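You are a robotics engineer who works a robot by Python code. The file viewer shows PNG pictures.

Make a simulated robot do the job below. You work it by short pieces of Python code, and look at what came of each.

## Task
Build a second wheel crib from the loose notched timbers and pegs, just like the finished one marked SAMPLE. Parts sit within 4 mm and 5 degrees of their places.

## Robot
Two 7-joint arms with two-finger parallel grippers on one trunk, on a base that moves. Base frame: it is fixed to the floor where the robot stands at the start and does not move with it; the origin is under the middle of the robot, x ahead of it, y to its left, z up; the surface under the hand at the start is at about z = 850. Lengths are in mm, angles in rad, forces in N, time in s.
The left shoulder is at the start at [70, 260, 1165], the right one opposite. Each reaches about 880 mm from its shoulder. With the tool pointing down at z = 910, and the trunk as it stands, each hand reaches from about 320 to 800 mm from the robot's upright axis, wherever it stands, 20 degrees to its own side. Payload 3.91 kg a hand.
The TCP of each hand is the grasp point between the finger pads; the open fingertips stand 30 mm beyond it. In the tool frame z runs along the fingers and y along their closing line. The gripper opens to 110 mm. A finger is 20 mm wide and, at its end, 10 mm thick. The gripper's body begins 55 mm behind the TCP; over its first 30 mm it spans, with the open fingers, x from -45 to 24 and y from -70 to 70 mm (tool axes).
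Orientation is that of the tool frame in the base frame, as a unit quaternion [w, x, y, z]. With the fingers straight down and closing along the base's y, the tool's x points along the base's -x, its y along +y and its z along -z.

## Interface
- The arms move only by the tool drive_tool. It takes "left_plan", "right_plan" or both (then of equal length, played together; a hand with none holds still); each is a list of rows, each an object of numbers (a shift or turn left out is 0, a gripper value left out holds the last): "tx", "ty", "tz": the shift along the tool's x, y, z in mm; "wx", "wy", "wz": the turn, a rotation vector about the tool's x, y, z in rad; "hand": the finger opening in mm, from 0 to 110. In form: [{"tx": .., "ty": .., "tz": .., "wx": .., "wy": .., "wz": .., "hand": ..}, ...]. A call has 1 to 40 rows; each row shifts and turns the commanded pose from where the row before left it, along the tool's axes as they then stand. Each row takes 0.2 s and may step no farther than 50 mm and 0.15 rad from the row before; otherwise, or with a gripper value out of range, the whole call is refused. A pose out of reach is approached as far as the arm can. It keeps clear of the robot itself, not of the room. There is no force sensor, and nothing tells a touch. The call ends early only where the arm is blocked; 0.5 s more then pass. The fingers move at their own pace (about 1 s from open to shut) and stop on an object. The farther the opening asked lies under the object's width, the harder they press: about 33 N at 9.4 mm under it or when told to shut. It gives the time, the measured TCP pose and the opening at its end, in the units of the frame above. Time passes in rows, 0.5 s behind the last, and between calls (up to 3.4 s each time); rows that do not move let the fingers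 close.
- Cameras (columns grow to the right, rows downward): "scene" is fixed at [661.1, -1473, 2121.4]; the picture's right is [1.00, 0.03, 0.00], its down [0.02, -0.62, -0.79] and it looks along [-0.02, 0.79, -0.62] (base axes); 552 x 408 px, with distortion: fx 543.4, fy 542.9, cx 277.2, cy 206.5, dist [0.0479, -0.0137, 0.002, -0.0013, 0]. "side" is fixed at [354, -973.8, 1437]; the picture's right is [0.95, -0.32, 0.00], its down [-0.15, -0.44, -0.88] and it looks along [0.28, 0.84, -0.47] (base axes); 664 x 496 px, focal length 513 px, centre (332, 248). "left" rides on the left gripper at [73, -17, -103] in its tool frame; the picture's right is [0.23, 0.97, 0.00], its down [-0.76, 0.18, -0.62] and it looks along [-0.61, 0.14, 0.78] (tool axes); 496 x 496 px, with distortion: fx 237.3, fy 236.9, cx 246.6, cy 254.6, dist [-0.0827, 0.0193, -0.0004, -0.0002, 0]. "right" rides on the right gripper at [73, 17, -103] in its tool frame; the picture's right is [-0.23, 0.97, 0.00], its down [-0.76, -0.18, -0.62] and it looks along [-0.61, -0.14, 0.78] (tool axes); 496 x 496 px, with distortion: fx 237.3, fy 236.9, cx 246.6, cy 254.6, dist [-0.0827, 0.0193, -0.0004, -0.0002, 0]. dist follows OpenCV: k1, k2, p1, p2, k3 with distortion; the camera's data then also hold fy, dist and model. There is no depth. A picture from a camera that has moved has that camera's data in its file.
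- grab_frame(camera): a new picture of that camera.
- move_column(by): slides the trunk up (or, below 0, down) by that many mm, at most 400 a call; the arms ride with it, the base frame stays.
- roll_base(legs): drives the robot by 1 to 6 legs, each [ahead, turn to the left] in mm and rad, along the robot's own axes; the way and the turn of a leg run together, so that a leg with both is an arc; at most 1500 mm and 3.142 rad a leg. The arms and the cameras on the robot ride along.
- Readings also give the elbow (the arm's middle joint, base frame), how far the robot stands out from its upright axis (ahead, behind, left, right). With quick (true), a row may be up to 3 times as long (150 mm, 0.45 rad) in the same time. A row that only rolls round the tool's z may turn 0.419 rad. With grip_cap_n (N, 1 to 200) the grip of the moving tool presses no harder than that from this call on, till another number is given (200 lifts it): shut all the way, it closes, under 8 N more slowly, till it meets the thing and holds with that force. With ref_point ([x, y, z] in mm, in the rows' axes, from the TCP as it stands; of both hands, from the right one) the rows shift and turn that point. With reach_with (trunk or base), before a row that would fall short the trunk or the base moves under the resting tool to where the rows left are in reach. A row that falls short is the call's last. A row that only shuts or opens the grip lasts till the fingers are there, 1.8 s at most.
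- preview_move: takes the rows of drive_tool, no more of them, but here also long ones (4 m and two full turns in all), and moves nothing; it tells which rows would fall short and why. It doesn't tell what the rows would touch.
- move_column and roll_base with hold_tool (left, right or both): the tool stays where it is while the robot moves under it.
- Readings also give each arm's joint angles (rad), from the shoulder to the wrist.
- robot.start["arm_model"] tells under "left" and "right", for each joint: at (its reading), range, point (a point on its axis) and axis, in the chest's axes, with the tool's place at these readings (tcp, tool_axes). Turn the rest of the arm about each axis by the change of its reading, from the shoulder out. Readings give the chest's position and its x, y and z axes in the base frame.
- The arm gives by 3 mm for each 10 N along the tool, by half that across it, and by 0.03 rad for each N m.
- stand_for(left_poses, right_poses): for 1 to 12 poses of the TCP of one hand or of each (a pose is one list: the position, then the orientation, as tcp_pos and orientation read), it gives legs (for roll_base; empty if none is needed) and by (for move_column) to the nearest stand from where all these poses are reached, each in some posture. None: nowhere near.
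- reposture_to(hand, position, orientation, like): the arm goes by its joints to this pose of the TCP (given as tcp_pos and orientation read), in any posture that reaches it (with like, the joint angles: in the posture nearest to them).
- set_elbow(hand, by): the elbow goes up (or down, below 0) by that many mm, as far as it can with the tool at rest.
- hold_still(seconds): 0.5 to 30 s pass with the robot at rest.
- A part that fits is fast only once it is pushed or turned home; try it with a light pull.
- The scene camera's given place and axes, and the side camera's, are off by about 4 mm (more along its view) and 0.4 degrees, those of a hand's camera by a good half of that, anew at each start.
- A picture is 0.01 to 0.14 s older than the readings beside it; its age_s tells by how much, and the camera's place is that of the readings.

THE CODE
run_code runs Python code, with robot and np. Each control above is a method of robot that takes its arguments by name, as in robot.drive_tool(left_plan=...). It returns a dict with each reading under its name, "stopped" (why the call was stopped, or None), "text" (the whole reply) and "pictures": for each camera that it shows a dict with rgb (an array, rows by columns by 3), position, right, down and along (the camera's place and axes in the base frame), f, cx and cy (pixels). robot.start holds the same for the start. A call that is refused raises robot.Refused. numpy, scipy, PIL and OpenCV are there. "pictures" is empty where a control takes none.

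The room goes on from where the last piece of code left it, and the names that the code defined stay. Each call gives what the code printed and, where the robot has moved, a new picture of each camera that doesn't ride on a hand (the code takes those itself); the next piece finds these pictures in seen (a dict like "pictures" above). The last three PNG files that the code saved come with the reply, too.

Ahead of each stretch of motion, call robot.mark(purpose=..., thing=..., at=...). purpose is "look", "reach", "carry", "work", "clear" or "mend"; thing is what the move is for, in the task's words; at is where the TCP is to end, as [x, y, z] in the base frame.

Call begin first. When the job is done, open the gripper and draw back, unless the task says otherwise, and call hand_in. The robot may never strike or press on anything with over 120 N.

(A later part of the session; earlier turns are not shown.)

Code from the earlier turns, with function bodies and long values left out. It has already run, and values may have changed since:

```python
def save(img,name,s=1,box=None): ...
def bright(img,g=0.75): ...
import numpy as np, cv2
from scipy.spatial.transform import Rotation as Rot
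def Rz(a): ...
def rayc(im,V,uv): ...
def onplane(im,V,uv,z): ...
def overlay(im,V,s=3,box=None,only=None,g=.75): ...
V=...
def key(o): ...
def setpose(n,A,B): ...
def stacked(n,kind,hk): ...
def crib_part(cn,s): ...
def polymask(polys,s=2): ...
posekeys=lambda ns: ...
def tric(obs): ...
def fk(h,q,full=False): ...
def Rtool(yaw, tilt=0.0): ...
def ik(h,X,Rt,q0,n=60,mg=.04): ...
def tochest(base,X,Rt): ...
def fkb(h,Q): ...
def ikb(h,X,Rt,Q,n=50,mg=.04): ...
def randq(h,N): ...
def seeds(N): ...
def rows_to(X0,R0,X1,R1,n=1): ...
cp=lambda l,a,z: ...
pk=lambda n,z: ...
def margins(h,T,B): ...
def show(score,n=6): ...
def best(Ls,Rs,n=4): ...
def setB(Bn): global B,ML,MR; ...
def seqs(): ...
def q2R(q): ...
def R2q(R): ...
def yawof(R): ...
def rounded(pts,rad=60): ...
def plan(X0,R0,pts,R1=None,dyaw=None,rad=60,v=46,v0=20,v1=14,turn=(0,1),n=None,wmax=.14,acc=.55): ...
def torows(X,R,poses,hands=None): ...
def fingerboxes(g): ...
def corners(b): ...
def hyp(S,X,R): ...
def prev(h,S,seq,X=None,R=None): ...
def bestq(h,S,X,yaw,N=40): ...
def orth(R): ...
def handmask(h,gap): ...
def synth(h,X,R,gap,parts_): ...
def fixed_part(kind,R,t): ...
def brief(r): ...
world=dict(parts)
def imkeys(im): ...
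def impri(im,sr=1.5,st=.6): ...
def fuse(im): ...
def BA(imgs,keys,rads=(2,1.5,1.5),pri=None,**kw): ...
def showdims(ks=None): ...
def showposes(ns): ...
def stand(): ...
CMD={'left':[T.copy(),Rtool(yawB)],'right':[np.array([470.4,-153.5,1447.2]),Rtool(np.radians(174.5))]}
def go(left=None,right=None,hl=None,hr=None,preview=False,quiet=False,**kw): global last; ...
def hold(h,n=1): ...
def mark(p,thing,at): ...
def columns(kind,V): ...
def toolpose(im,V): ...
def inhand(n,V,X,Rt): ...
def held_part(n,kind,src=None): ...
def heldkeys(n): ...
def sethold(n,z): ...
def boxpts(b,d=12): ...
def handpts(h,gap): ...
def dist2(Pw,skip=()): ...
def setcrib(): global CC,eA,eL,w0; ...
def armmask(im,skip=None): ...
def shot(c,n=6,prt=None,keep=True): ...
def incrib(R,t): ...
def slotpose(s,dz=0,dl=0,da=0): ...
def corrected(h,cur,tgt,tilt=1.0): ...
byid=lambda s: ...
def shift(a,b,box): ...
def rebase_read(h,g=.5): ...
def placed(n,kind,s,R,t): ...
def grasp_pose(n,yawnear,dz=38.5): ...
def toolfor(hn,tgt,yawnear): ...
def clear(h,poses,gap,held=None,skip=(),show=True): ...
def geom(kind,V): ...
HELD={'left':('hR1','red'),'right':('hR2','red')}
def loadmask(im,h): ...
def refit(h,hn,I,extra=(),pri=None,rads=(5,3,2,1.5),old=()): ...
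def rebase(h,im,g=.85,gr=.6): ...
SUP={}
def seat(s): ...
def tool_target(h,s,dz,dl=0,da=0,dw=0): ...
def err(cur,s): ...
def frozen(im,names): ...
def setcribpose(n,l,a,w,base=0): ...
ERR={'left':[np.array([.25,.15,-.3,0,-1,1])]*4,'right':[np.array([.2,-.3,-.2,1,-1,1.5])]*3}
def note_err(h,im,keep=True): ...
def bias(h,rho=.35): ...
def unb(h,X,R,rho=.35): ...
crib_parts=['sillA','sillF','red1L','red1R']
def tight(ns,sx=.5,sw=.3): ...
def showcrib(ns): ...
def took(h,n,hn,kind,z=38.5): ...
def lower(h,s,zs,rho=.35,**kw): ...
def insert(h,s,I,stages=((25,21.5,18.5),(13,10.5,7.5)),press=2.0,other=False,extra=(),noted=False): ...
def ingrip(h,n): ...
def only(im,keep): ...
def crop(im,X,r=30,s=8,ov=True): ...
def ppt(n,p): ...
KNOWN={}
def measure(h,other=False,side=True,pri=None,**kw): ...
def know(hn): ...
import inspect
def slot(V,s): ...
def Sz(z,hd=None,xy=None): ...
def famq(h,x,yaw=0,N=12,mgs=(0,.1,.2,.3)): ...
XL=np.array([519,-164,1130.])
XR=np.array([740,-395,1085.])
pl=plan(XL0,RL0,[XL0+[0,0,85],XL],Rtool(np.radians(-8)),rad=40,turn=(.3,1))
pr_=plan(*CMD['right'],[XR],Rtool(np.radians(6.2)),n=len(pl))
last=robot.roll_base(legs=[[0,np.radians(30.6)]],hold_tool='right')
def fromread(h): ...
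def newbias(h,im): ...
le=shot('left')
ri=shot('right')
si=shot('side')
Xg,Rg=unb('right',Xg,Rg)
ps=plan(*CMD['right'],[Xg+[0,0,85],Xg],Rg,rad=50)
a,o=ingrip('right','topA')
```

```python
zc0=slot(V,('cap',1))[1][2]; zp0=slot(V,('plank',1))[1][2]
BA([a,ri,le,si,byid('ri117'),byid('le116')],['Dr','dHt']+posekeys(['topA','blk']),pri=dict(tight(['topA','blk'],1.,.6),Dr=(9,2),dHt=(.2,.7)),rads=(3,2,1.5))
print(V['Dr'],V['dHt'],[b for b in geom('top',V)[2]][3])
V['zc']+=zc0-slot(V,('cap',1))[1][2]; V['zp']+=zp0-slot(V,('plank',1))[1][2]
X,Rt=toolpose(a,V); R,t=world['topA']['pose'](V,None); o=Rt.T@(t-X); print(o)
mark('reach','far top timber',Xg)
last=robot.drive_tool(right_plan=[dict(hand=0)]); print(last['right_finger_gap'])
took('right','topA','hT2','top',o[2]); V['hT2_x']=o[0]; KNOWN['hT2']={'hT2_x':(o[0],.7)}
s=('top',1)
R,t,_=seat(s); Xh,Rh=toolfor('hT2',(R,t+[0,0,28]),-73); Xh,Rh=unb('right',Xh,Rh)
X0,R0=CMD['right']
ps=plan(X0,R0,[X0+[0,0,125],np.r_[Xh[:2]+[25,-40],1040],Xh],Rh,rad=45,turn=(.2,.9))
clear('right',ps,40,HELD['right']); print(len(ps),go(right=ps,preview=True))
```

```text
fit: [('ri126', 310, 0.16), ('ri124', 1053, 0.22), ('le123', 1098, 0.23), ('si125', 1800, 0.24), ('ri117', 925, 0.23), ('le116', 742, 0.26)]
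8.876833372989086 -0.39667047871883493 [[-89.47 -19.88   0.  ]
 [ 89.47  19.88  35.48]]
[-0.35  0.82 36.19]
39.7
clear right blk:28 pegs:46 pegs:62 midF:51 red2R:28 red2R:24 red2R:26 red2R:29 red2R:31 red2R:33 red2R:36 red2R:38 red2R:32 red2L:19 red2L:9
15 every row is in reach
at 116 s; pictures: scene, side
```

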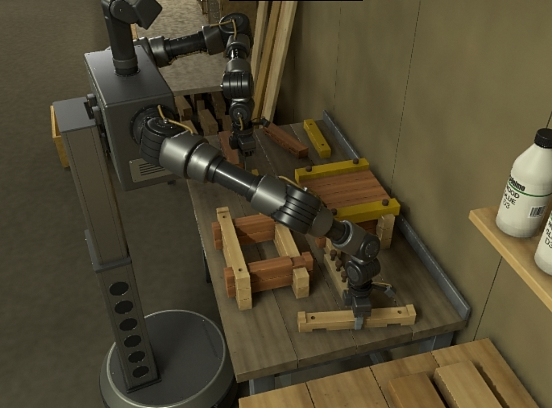

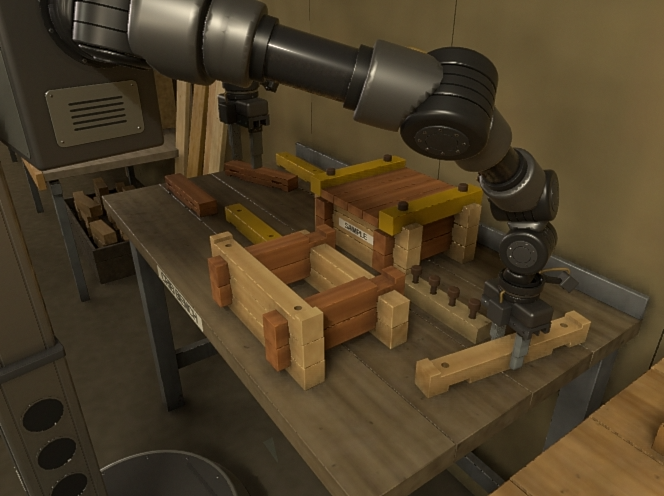

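```python
ps=plan(X0,R0,[X0+[0,0,145],np.r_[Xh[:2]+[12,-20],1045],Xh],Rh,rad=45,turn=(.2,.88))
c=clear('right',ps,40,HELD['right'])
mark('carry','far top timber',Xh)
go(right=ps)
cur,I=measure('right',other=True); e=err(cur,s)
save(overlay(I[1],V,2),'a.png'); save(overlay(I[0],V,2),'b.png')
```

```text
clear right blk:28 pegs:46 pegs:68 midF:68 red2R:46 red2R:38 red2R:39 red2R:40 red2R:41 red2R:42 red2R:44 red2L:45 red2R:40 red2L:23 red2L:9
t119.0 right n15 cmd [ 649.3 -152.8 1007.5] yaw -73.78 read-cmd [ 0.9  2.1 -1.4] [1.3 1.  0.6] gap 39.7 chest 1398.8 [ 1.46  0.68 -1.93  2.06 -1.23 -0.27  1.5 ]
fit: [('ri127', 1527, 0.2), ('le128', 973, 0.2), ('si129', 1458, 0.26)]
held in crib frame [ -1.15  88.62 118.59] yaw -8.2 mrad tilt [ 1.  -1.2] | in hand [-0.81  0.3  36.89  0.88 -1.47  0.75] | true-cmd [ 0.   0.8 -1.9] [-0.2 -1.1  0.3] | corr [ 0.5 -1.2  0.5  0.4 -0.9 -0.3]
>>> from seat: along -0.84 across -1.02 height 26.56 yaw -1.2 mrad; support spacing 219.43
at 119 s; pictures: scene, side, a.png, b.png
```

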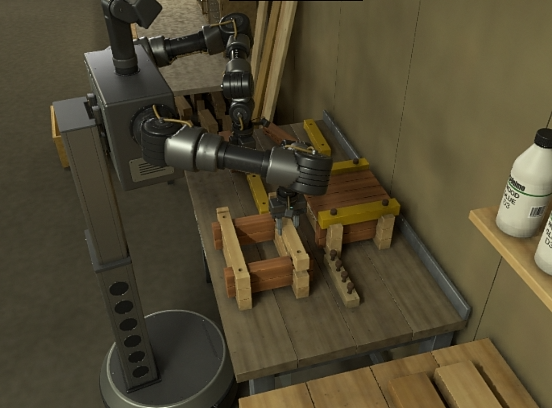

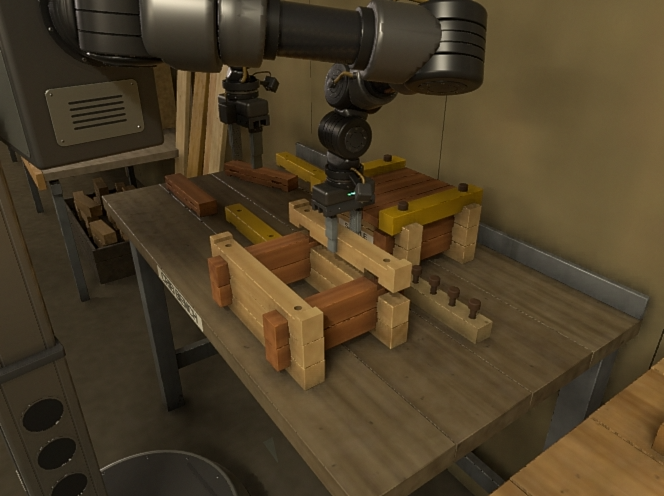

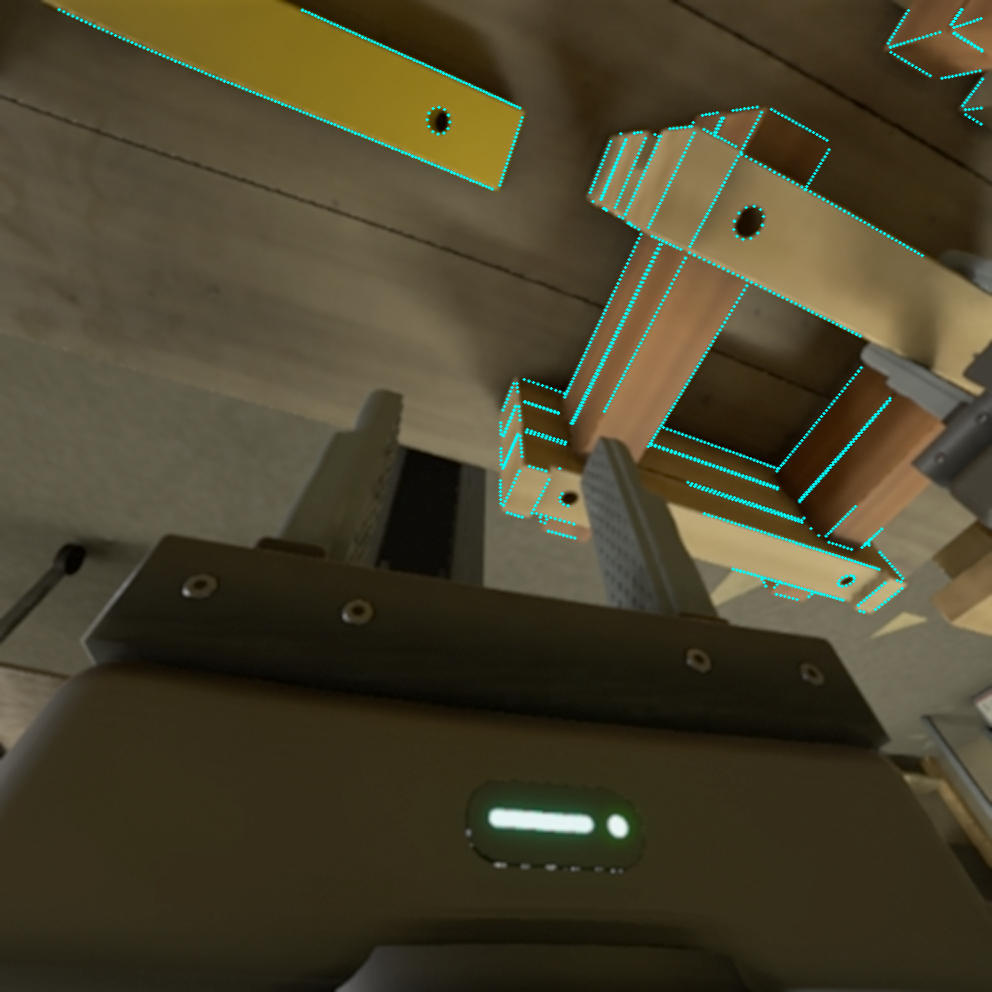

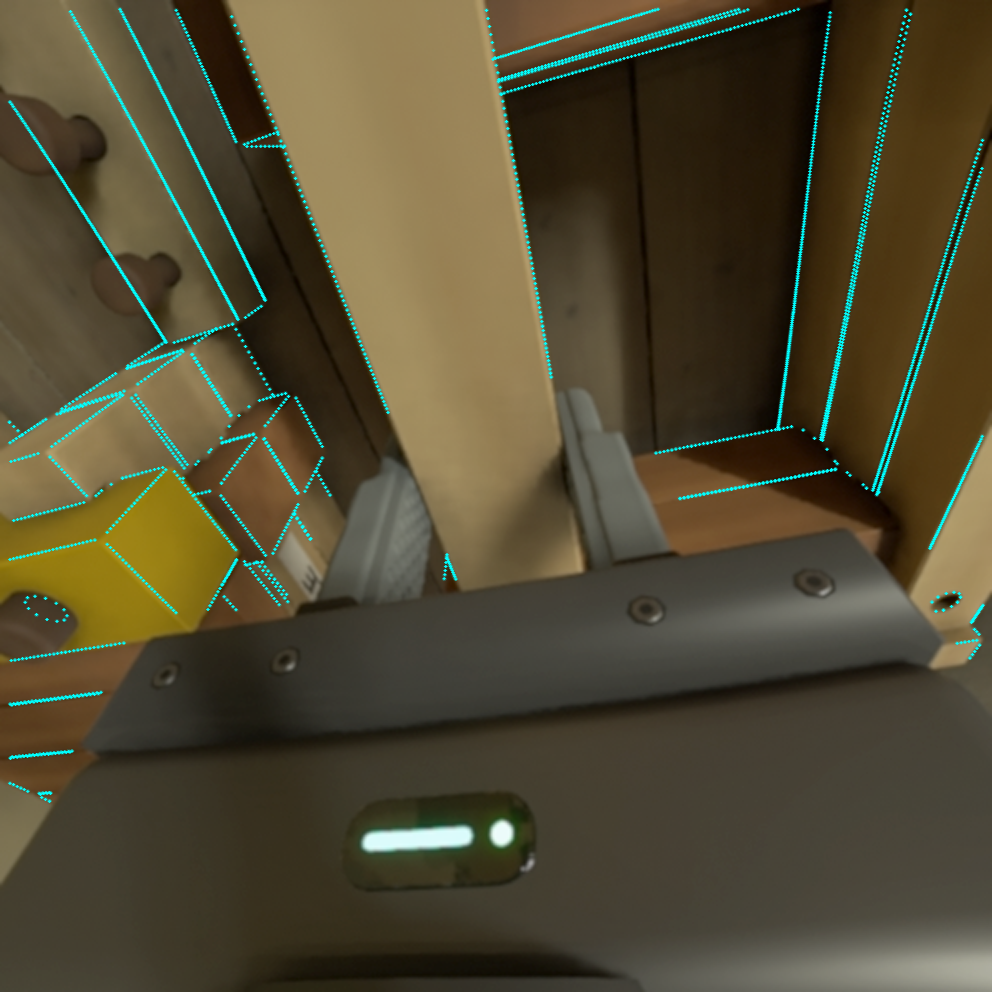

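```python
know('hT2')
mark('carry','far top timber',tool_target('right',s,0)[0])
ok,cur,I=insert('right',s,I,other=True,press=2.5); print(ok)
save(overlay(I[2],V,6,(280,190,440,360)),'a.png')
```

```text
t119.9 right n3 cmd [ 650.1 -153.3  999.1] yaw -73.72 read-cmd [ 2.3  2.6 -2.1] [ 1.5 -2.1  1.3] gap 39.7 chest 1399.3 [ 1.45  0.68 -1.93  2.04 -1.21 -0.28  1.47]
fit: [('ri130', 1486, 0.21), ('le131', 996, 0.2), ('si132', 1453, 0.27)]
held in crib frame [ -1.09  90.78 110.97] yaw -6.5 mrad tilt [ 0.4 -1.6] | in hand [-0.83  0.35 36.8   1.11 -0.79  0.22] | true-cmd [ 1.3  1.8 -1.2] [-0.3 -1.5  0.5] | corr [ 0.5  0.3  1.7  0.1 -0.  -0.4]
>>> from seat: along -0.78 across 1.14 height 18.93 yaw 0.5 mrad; support spacing 219.43
t120.9 right n3 cmd [ 649.6 -153.8  987.7] yaw -73.75 read-cmd [-0.1  1.1 -0.3] [-1.  -5.5  0.3] gap 39.7 chest 1399.3 [ 1.42  0.68 -1.94  2.02 -1.2  -0.3   1.45]
fit: [('ri133', 1472, 0.23), ('le134', 969, 0.21), ('si135', 1457, 0.26)]
held in crib frame [ 0.04 89.36 99.76] yaw -8.0 mrad tilt [ 2.4 -2. ] | in hand [-0.71  0.32 37.07  1.05 -3.52  0.78] | true-cmd [ 0.7  0.9 -0.8] [-0.9 -2.3  0.1] | corr [-0.7  0.3  1.8 -0.8 -0.4  0.3]
>>> from seat: along 0.35 across -0.29 height 7.72 yaw -1.0 mrad; support spacing 219.43
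t121.8 right n2 cmd [ 649.8 -153.4  977.8] yaw -73.71 read-cmd [ 1.3  2.3 -0.9] [-7.3 -4.   2.3] gap 39.9 chest 1398.5 [ 1.4   0.67 -1.94  1.99 -1.19 -0.31  1.44]
fit: [('ri136', 1426, 0.2), ('le137', 915, 0.21), ('si138', 1435, 0.25)]
held in crib frame [-0.59 89.76 90.92] yaw -4.9 mrad tilt [-4.  -0.3] | in hand [-0.72  0.35 37.1   1.13 -3.47  0.66] | true-cmd [0.7 1.5 0.4] [-7.9 -2.9  2.4] | corr [ 0.1  0.   1.  -0.2 -0.5 -0.7]
>>> from seat: along -0.28 across 0.12 height -1.12 yaw 2.1 mrad; support spacing 219.43
True
at 122 s; pictures: scene, side, a.png
```

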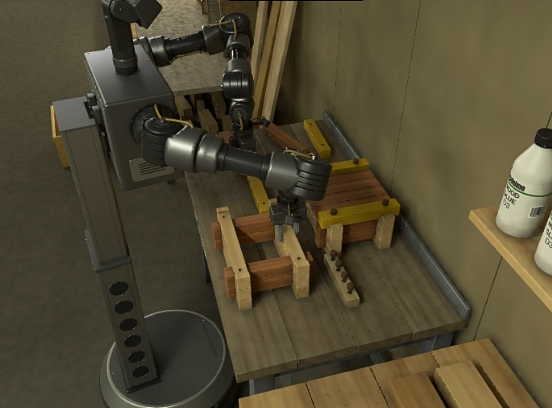

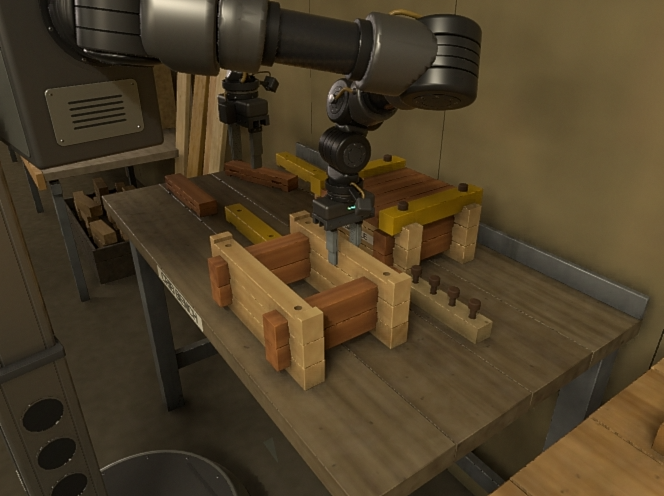

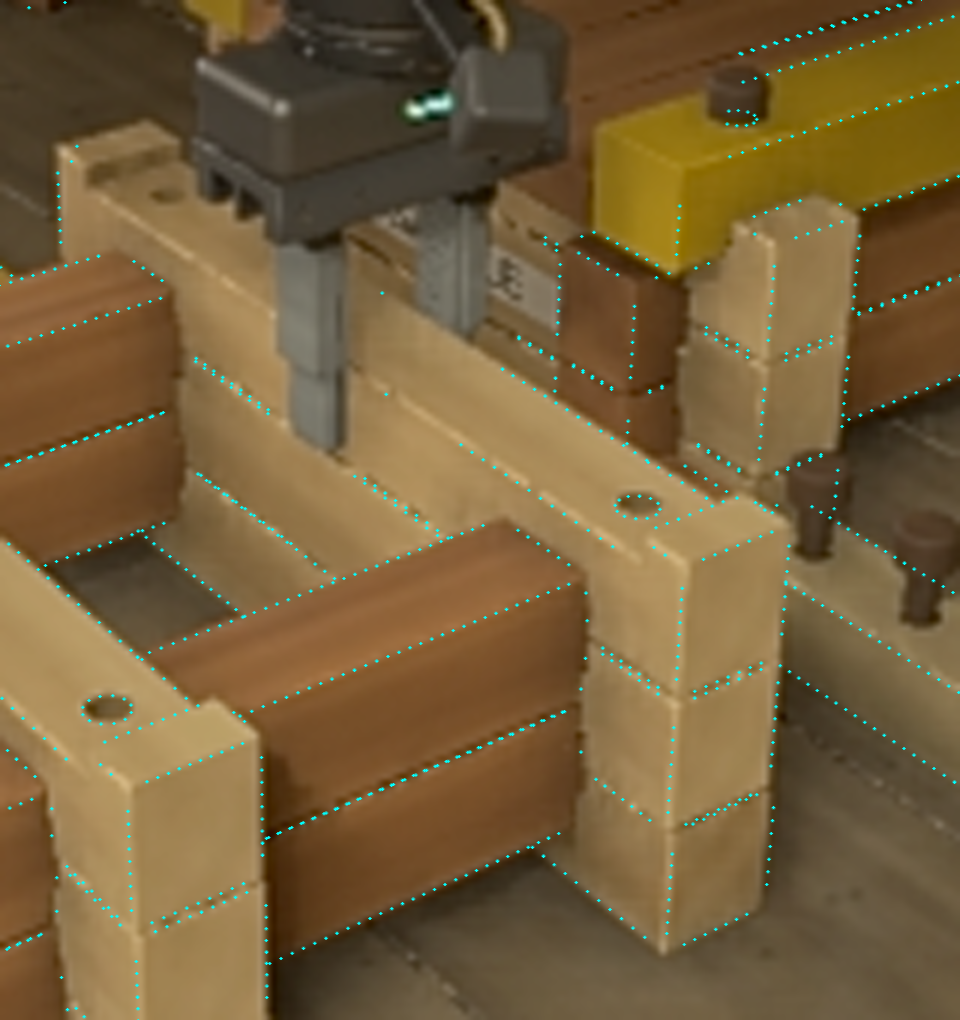

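```python
for n in ['plA1','plA2','plB1','plB2','capA','capB']:
    R,t=world[n]['pose'](V,None); print(n,t.round(1),round(np.degrees(yawof(R)),1))
def marg(h,B,X):
    x=Rz(-np.radians(B[2]))@(np.array(X,float)-[B[0],B[1],B[3]])
    if h=='right': x[1]*=-1
    return famq('left',x,np.arctan2(x[1]-260,x[0]-70),N=6,mgs=(0,.05,.1,.15,.2,.3))[0]
def table(h,Bs,P):
    print(' '*26,' '.join('%8s'%k for k in P))
    for B in Bs: print('%-26s'%str(tuple(int(round(b)) for b in B)),' '.join('%8s'%marg(h,B,X) for X in P.values()))
P={'plB':[627,588,905],'capB':[768.7,608.4,903],'capBup':[768.7,608.4,980],'p1':cp(-77,0,1010),'p1h':cp(-77,0,1045),'cL':cp(-127,0,1027),'cLh':cp(-127,0,1062),'via':cp(-280,10,1062)}
Bs=[(161.2+d*.904,-92+d*.428,hd,z) for d in(75,90) for hd in(-3,-10,-17) for z in (1400,1350)]
table('left',Bs,P)
```

```text
plA1 [399.8 495.8 850.1] -73.0
plA2 [399.3 496.3 869.2] -72.8
plB1 [626.4 588.3 850.1] -53.1
plB2 [627.7 588.3 869.2] -53.0
capA [536.5 196.  850.1] -74.5
capB [768.7 608.4 850.1] -75.1
                                plB     capB   capBup       p1      p1h       cL      cLh      via
(229, -60, -3, 1400)            0.3       -1      0.3      0.2      0.2      0.2      0.2       -1
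(229, -60, -3, 1350)            0.3      0.2      0.3      0.2      0.2      0.2      0.2       -1
(229, -60, -10, 1400)           0.3      0.3      0.3      0.2      0.2      0.2     0.15       -1
(229, -60, -10, 1350)           0.3      0.3      0.3      0.2      0.2     0.15      0.1       -1
(229, -60, -17, 1400)           0.3      0.3      0.3      0.3      0.2     0.15      0.1       -1
(229, -60, -17, 1350)           0.3      0.3      0.3      0.2      0.2     0.05        0       -1
(243, -53, -3, 1400)            0.3      0.2      0.3     0.15     0.15      0.2      0.2       -1
(243, -53, -3, 1350)            0.3      0.3      0.3     0.15     0.15      0.2      0.2       -1
(243, -53, -10, 1400)           0.3      0.3      0.3      0.2      0.2      0.2     0.15       -1
(243, -53, -10, 1350)           0.3      0.3      0.3      0.2      0.2     0.15      0.1       -1
(243, -53, -17, 1400)           0.3      0.3      0.3      0.3      0.2     0.15     0.05       -1
(243, -53, -17, 1350)           0.3      0.3      0.3      0.2      0.2     0.05        0       -1
at 122 s; pictures: none, as the robot has not moved
```

```python
placed('topF','top',s,*cur); HELD['right']=None; crib_parts.append('topF'); SUP['cap']=SUP['plank']=('topN','topF')
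XR0,RR0=CMD['right']; XR=np.array([775,-365,1105.]); XL=np.array([592,470,1035.])
pr_=plan(XR0,RR0,[XR0+[0,0,115],XR],Rtool(np.radians(0)),rad=45,turn=(.3,1))
pl=plan(*CMD['left'],[XL],Rtool(np.radians(127)),n=None)
N=max(len(pl),len(pr_))
pr_=plan(XR0,RR0,[XR0+[0,0,115],XR],Rtool(np.radians(0)),rad=45,turn=(.3,1),n=N); pl=plan(*CMD['left'],[XL],Rtool(np.radians(127)),n=N)
c1=clear('left',pl,62); c2=clear('right',pr_,62)
t_=go(left=pl,right=pr_,preview=True); print(N,t_)
if min(c1)>30 and min(c2)>8 and 'every row' in t_:
    mark('clear','far top timber',XR)
    last=robot.drive_tool(right_plan=[dict(hand=62)])
    go(left=pl,right=pr_,hl={3:74})
    le=shot('left'); ri=shot('right'); si=shot('side')
    save(overlay(le,V,2),'a.png'); save(overlay(ri,V,2),'b.png')
```

```text
clear left topF:119 topF:120 topF:130 Scap-1:121 Scap-1:112 Scap-1:114 Scap-1:119 Scap-1:134 Stop-1:151 capA:148 capA:142 capA:140 plB2:143 plB2:129 plB2:121
clear right topF:10 topF:27 topF:64 Scap1:82 Scap1:84 Scap1:88 topF:87 topF:83 topF:83 topF:84 topF:86 topF:92 topF:94 topF:98 topF:102
15 every row is in reach
t126.6 left n15 cmd [ 592.  470. 1035.] yaw 127.00 read-cmd [-1.4  1.4  0.6] [0.  0.  4.9] gap 73.8 chest 1396.0 [ 1.59  0.46 -2.07  1.1  -1.13  0.23  0.9 ]
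t126.6 right n15 cmd [ 775. -365. 1105.] yaw 0.00 read-cmd [2.4 2.4 0.5] [-0. -4.  4.] gap 61.8 chest 1396.0 [ 1.91  1.17 -2.16  1.8  -1.27  0.06 -0.54]
at 127 s; pictures: scene, side, a.png, b.png
```

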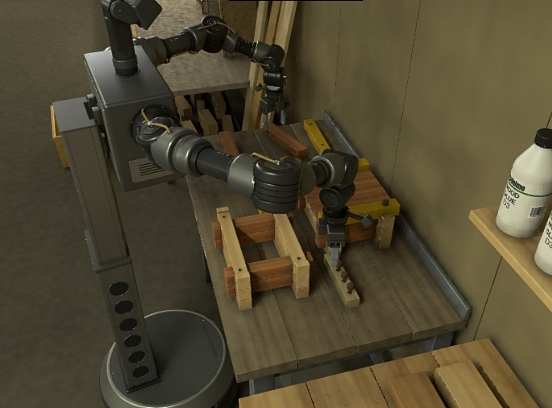

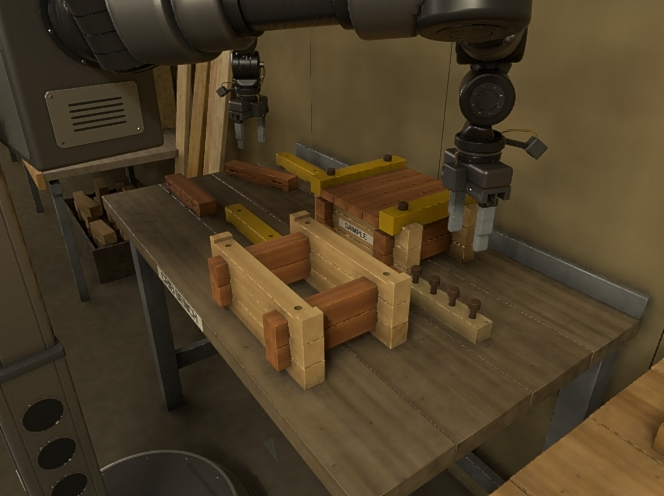

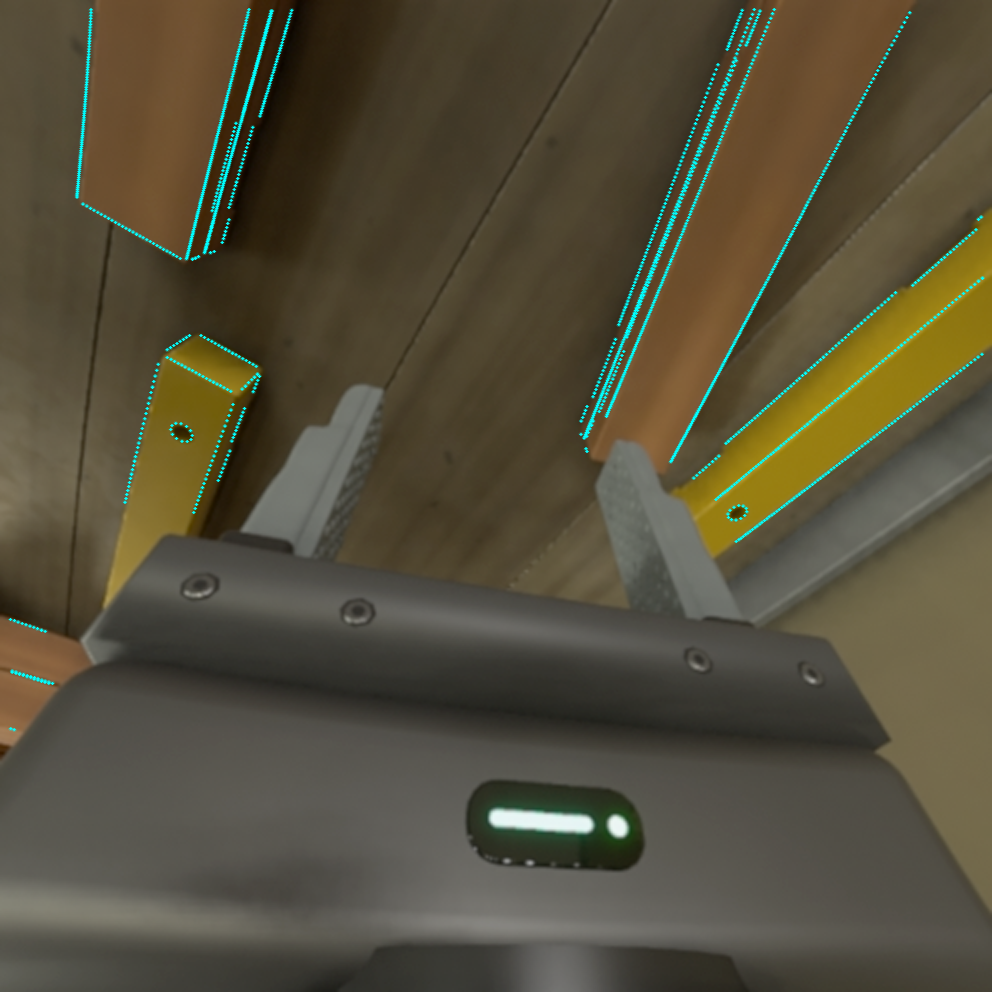

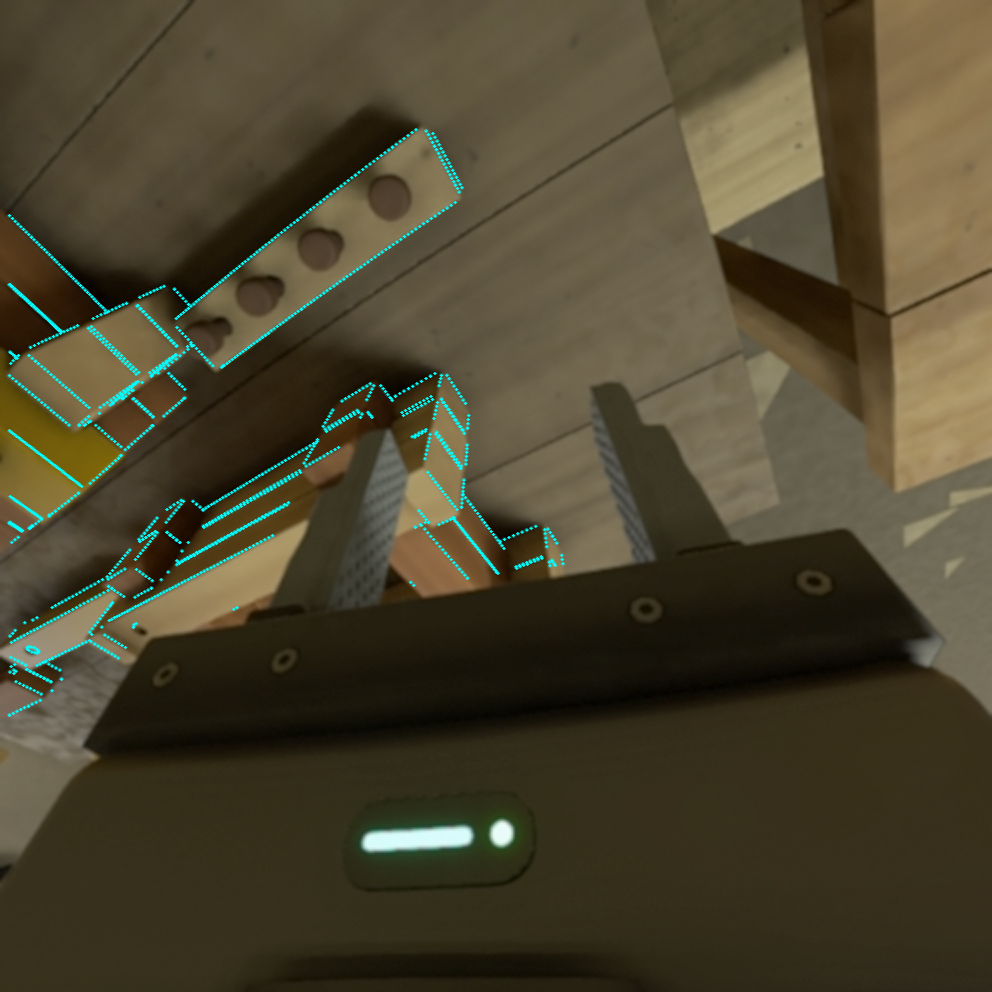

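```python
sc=shot('scene')
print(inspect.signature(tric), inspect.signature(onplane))
for n in('topN','topF'):
    V[n+'_z']=0.; V[n+'_p']=0.
    world[n]=dict(kind='top',pose=(lambda n:lambda V,im:(Rz(V[n+'_w']*1e-2)@Rot.from_rotvec([0,V[n+'_p']*1e-3,0]).as_matrix(),np.array([V[n+'_x'],V[n+'_y'],V['zt']+slot(V,('top',1))[1][2]+V[n+'_z']])))(n))
ims=[le,ri,si,sc,byid('le123'),byid('le137'),byid('ri136'),byid('ri133'),byid('ri124')]
for im in ims:
    for n in('topN','topF'):
        if n in im['parts']: im['parts'][n]=world[n]
ks=posekeys(['topN','topF'])+['topN_z','topF_z','topN_p','topF_p']
BA(ims,ks,pri=dict(tight(['topN','topF'],1,.6),topN_z=(0,2),topF_z=(0,2),topN_p=(0,4),topF_p=(0,4)),rads=(3,2,1.5))
showcrib(['topN','topF']); print({k:round(V[k],2) for k in ks[-4:]})
save(bright(si['rgb']),'a.png',9,(275,250,420,395))
save(bright(sc['rgb']),'b.png',4,(40,20,260,408))
```

```text
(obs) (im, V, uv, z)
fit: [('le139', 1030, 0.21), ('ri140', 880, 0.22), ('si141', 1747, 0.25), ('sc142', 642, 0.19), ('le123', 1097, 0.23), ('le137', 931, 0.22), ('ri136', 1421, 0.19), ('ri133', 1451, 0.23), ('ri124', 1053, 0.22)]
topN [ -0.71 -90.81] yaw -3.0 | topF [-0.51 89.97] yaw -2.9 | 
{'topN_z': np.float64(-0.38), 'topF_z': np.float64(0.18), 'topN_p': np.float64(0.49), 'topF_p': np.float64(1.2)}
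at 127 s; pictures: a.png, b.png
```

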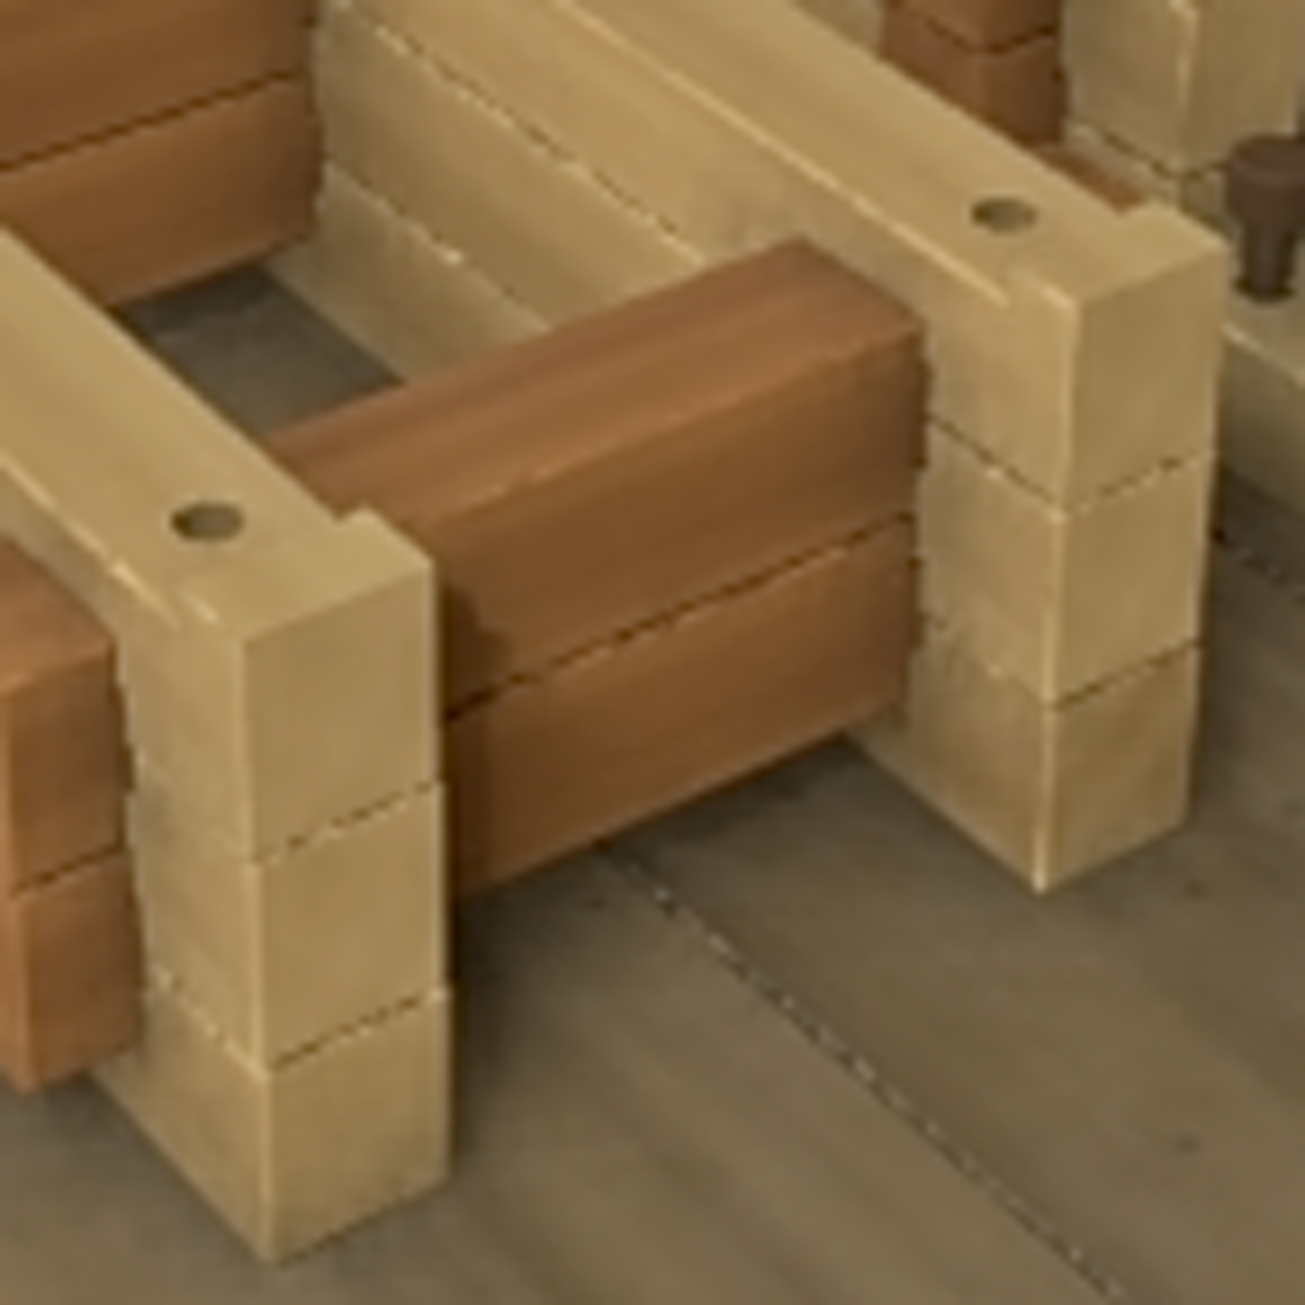

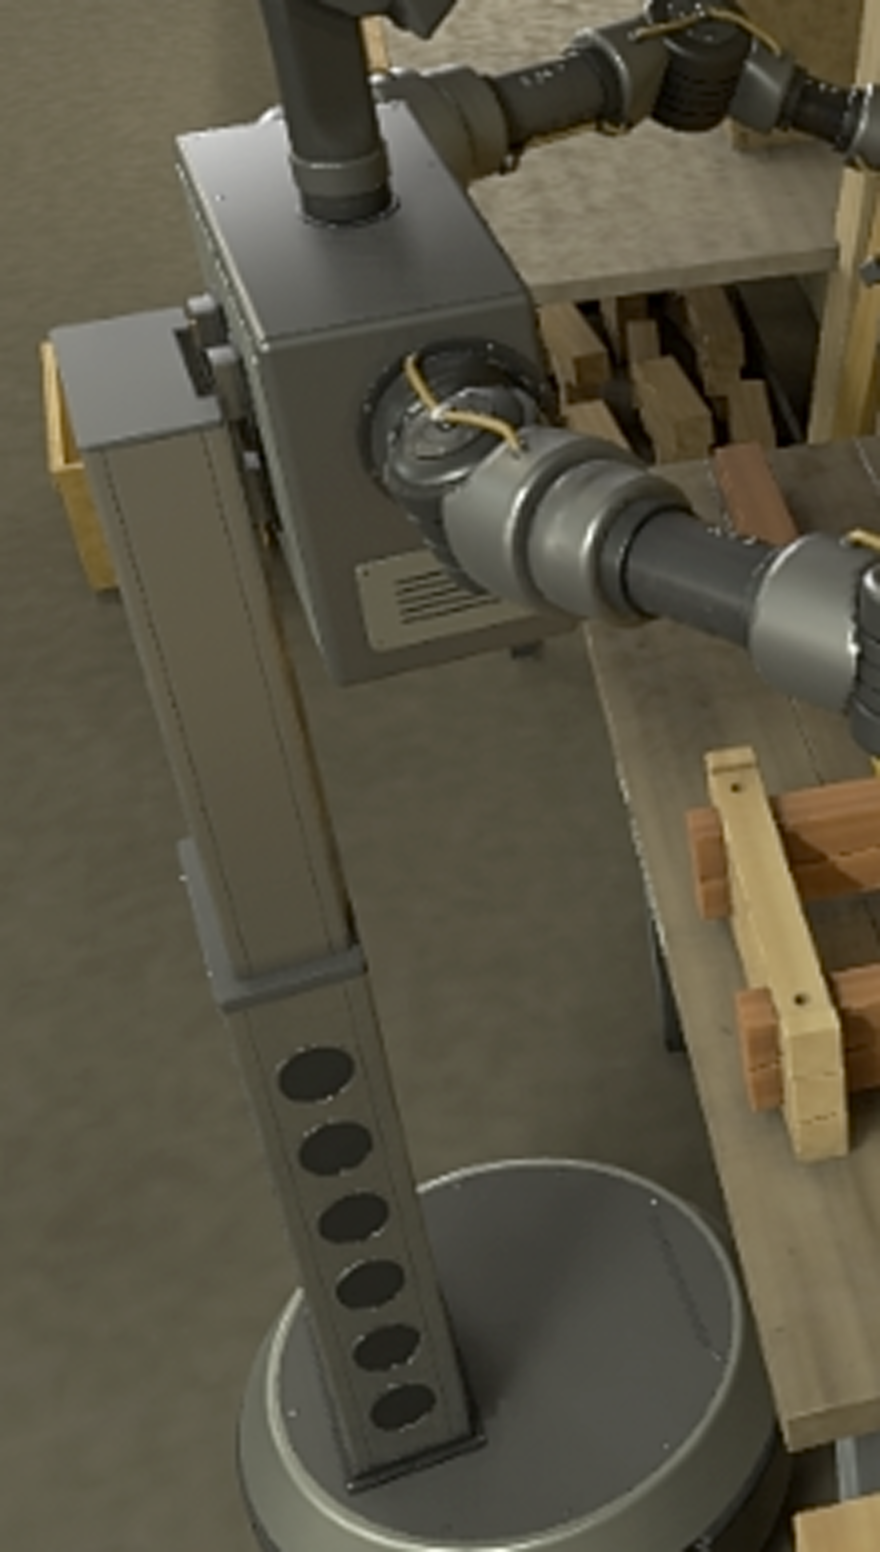

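```python
S=stand(); print(S)
for a_,b_ in(((125,191.5),(31,167)),((187.5,176),(162,149))):
    try: r=tric([(sc,a_),(si,b_)])
    except Exception as e:
        print(e); r=None
    print(r)
    p=np.array(r[0] if isinstance(r,tuple) else r); print(Rz(-S[2])@(p-[S[0],S[1],S[3]]))
for uv in((103,198),(338,488)): print(onplane(si,V,uv,850))
for uv in((40+788/4,20+1412/4),(40+585/4,20+640/4)): print(onplane(sc,V,uv,850))
print('leg',onplane(sc,V,(40+675/4,20+1048/4),0),onplane(si,V,(172,408),0))
```

```text
(159.0, -91.4, 0.442, 1396.0)
(array([ 197.75, -275.53, 1224.7 ]), [[-2.3, -0.4], [5.6, 0.8]])
[ -43.74 -183.01 -171.3 ]
(array([ 351.75, -160.19, 1198.5 ]), [[-1.1, -0.6], [2.3, 1.0]])
[ 144.8  -144.62 -197.5 ]
[154.16 586.41 850.  ]
[ 501.65 -556.68  850.  ]
[ 520.28 -590.53  850.  ]
[239.92 302.2  850.  ]
leg [227.97 554.21   0.  ] [231.45 560.86   0.  ]
at 127 s; pictures: none, as the robot has not moved
```

```python
BA([le,si,sc],posekeys(['plB1','plB2','plA1','plA2','capA','capB']),pri=tight(['plB1','plB2','plA1','plA2','capA','capB'],1,.6),rads=(3,2,1.5))
showposes(['plB1','plB2','plA1','plA2','capA','capB'])
mark('reach','first plank',XL)
last=robot.roll_base(legs=[[82,0],[0,np.radians(-33.5)]],hold_tool='both')
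print(last['text'])
```

```text
fit: [('le139', 1035, 0.2), ('si141', 1743, 0.25), ('sc142', 641, 0.19)]
plB1 627.3 589.0 -52.96 | plB2 627.6 588.2 -52.91 | plA1 400.1 496.0 -72.9 | plA2 399.0 495.2 -72.71 | capA 536.8 195.6 -74.63 | capB 768.4 608.5 -74.97 | 
t: 134.1
left_tcp_pos: [594.2, 469.4, 1035.3]
left_orientation: [0.001, 0.449, 0.893, 0.0]
left_finger_gap: 73.8
left_joint angles: [1.635, 1.653, -2.005, 2.009, -1.232, -0.159, 1.121]
left_elbow: [401.6, 564.2, 1382.1]
right_tcp_pos: [776.0, -364.6, 1104.1]
right_orientation: [0.001, 1.0, -0.004, -0.002]
right_finger_gap: 61.8
right_joint angles: [1.765, 0.394, -2.059, 1.482, -1.178, 0.215, -0.628]
right_elbow: [596.3, -497.1, 1451.7]
trunk travel left (down, up): [-906.0, 34.0]
robot x, y, heading: [231.2, -61.0, -0.152]
stands out: [685.0, 284.0, 706.0, 461.0]
chest position: [233.5, -57.4, 1396.4]
chest axes: [[0.9885, -0.1513, -0.0001], [0.1513, 0.9885, -0.0004], [0.0001, 0.0003, 1.0]]
at 134 s; pictures: scene, side
```

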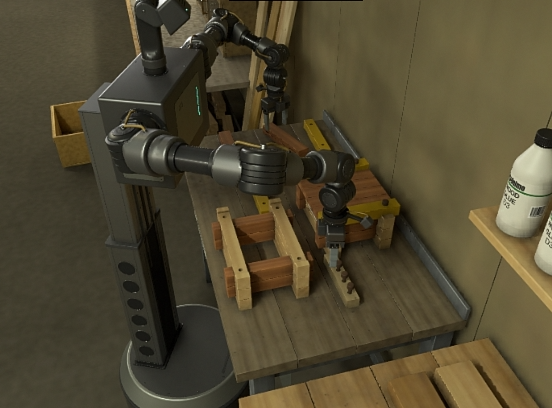

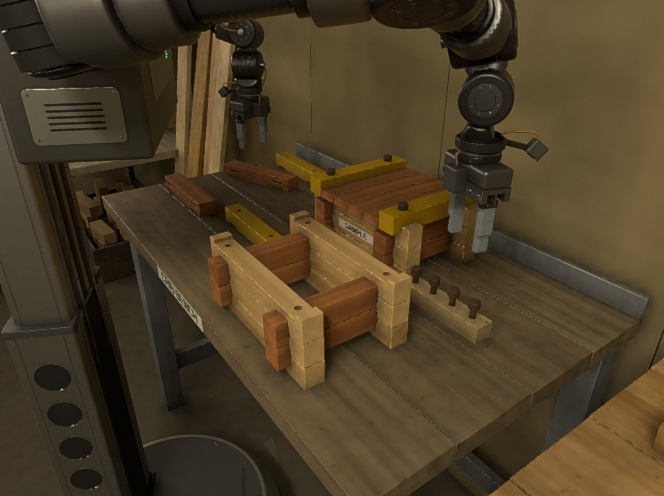

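```python
le=shot('left',n=12); ri=shot('right'); si=shot('side')
BA([le,ri,si],[],rads=(5,3,2,1.5))
newbias('left',le); newbias('right',ri)
save(bright(le['rgb'],.6),'a.png',7,(80,0,170,140)); save(bright(le['rgb'],.6),'b.png',5,(280,0,420,240))
save(bright(si['rgb'],.6),'c.png',8,(155,145,325,250))
```

```text
fit: [('le143', 1053, 0.19), ('ri144', 877, 0.22), ('si145', 1721, 0.25)]
left true-cmd [ 1.9 -1.4  0.5 -1.7 -1.2 -6.6]
right true-cmd [ 1.  -0.7 -1.1 -4.5  3.4 -8.1]
at 134 s; pictures: a.png, b.png, c.png
```

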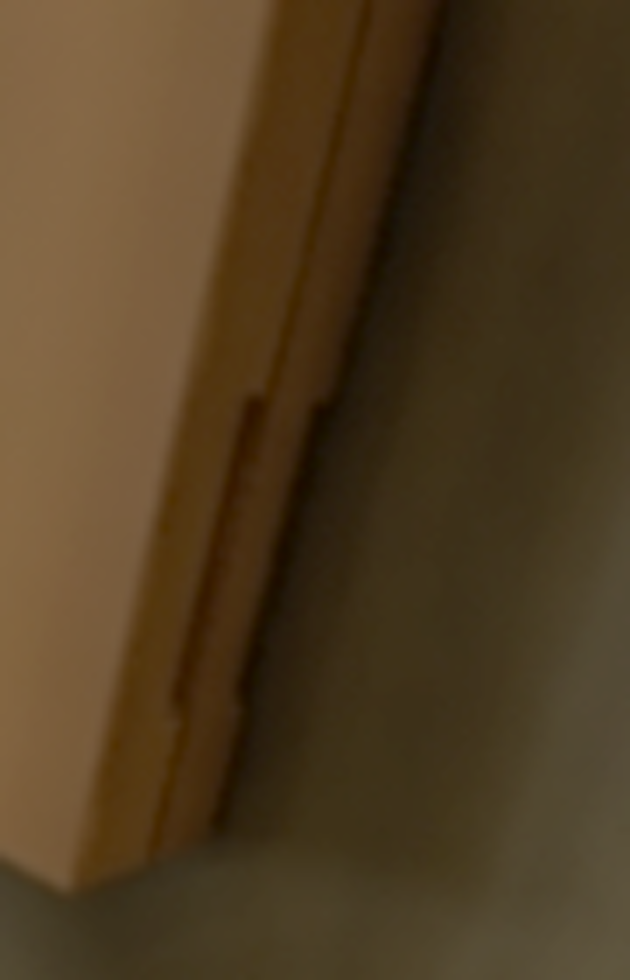

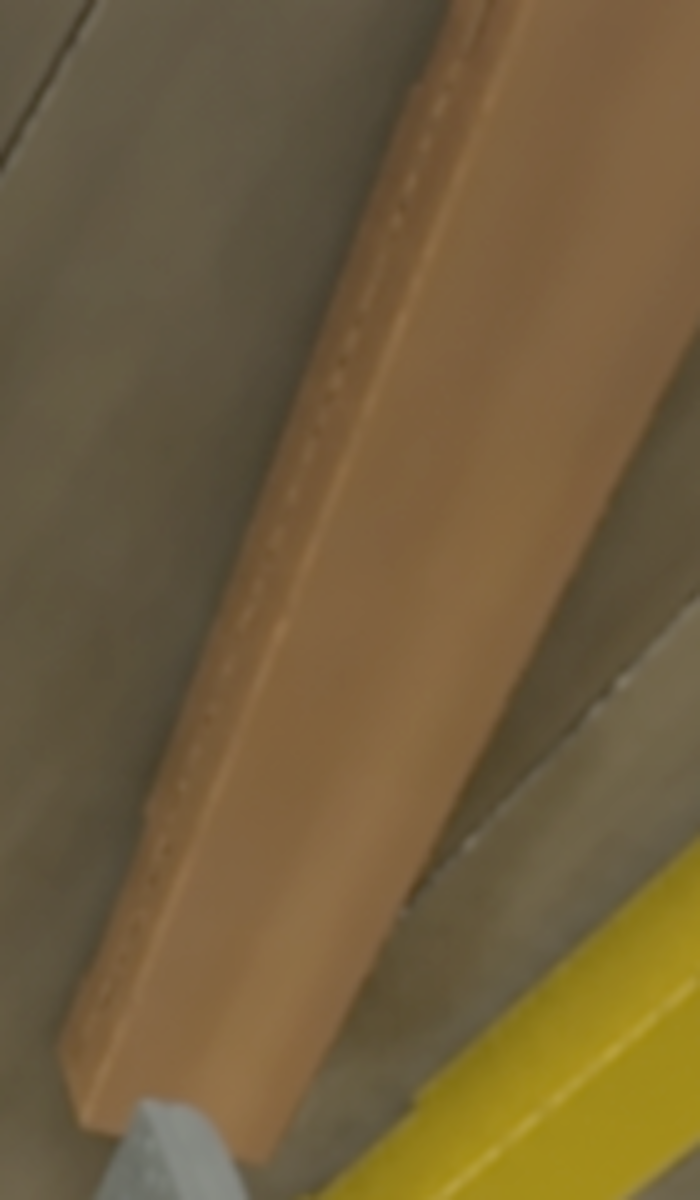

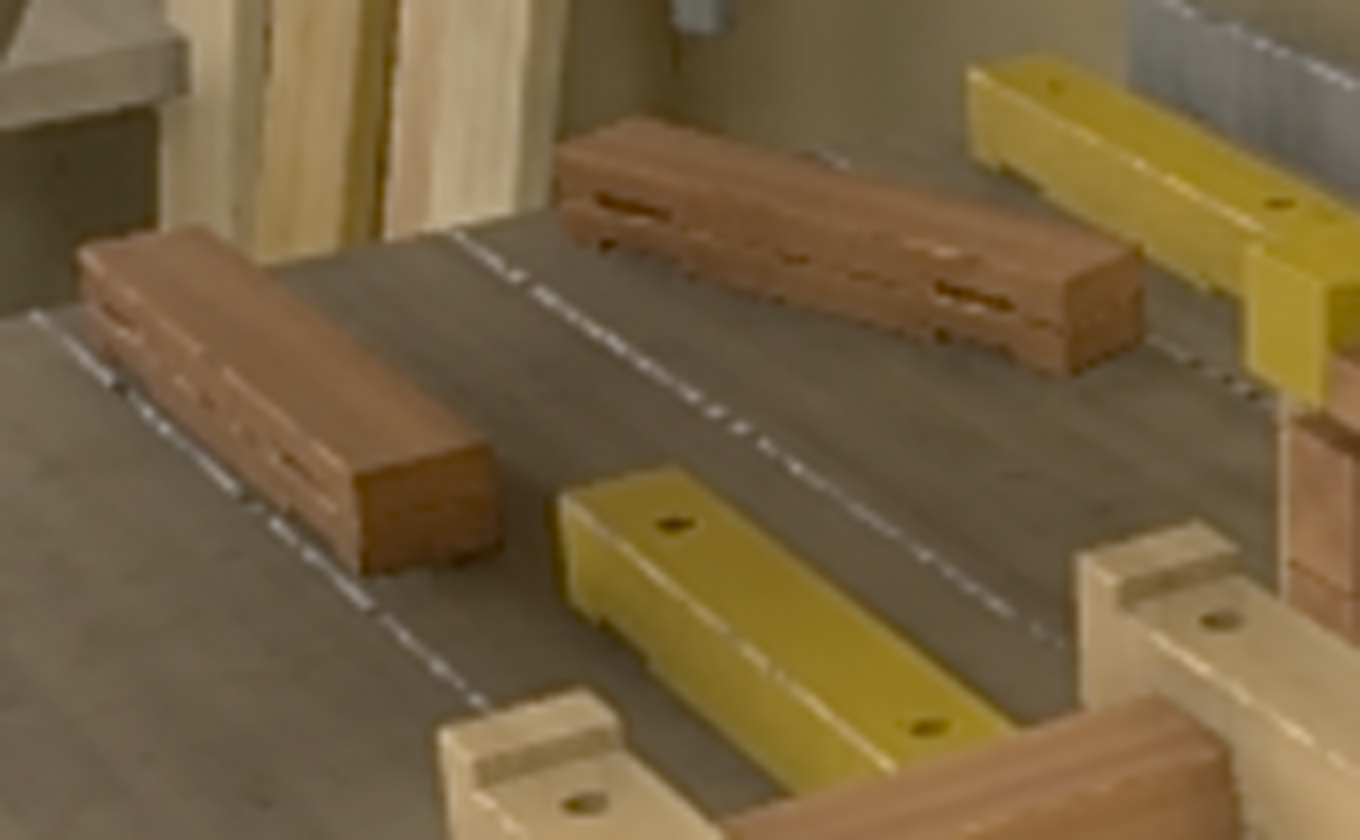

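```python
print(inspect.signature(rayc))
def onface(im,uv,n,axis,val):
    R,t=world[n]['pose'](V,None); p0=onplane(im,V,uv,900); p1=onplane(im,V,uv,800)
    a,b=R.T@(p0-t),R.T@(p1-t); k=(val-a[axis])/(b[axis]-a[axis]); return a+k*(b-a)
for uv in((243,395),(266,398),(168,716),(184,720),(75,893),(155,860)):
    print(uv,onface(le,(80+(uv[0]+.5)/7-.5,(uv[1]+.5)/7-.5),'plA2',1,25.87).round(1))
for uv in((312,400),(335,404),(232,706),(243,708),(215,835)):
    print(uv,onface(le,(80+(uv[0]+.5)/7-.5,(uv[1]+.5)/7-.5),'plA1',1,25.87).round(1))
```

```text
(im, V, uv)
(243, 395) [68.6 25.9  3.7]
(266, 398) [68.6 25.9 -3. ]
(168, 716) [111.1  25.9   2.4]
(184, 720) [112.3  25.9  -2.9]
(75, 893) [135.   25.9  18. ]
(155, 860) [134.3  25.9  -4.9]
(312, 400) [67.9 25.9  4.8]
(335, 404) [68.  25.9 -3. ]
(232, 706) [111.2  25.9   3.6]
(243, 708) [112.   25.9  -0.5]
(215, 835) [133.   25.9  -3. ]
at 134 s; pictures: none, as the robot has not moved
```

```python
V['NWp']=42.8
def reach(h,n,yawnear,dz,thing,gap=74,up=80,via=(),**kw):
    Xg,Rg=grasp_pose(n,yawnear,dz); Xg,Rg=unb(h,Xg,Rg)
    ps=plan(*CMD[h],list(via)+[Xg+[0,0,up],Xg],Rg,rad=45,**kw)
    c=clear(h,ps,gap); assert min(c)>4
    mark('reach',thing,Xg); go(**{h:ps})
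    a,o=ingrip(h,n); print('true-cmd',note_err(h,a).round(1)); return a,o
a,o=reach('left','plB2',127,35,'first plank')
save(overlay(a,V,2),'a.png')
```

```text
clear left plB2:107 plB2:91 plB2:71 plB2:35 plB2:11 plB2:11
t135.8 left n6 cmd [626.4 589.2 903.8] yaw 127.34 read-cmd [ 3.9 -2.3  1.7] [ -0.2  -3.5 -11.8] gap 73.8 chest 1396.4 [ 1.24  1.39 -2.18  1.31 -0.65  0.16  0.8 ]
fit: [('le146', 316, 0.24)]
plB2 in tool [ 1.65  0.94 35.1 ] yaw mrad 7.7
true-cmd [  1.7  -2.6   0.5  -1.6  -2.4 -11.9]
at 136 s; pictures: scene, side, a.png
```

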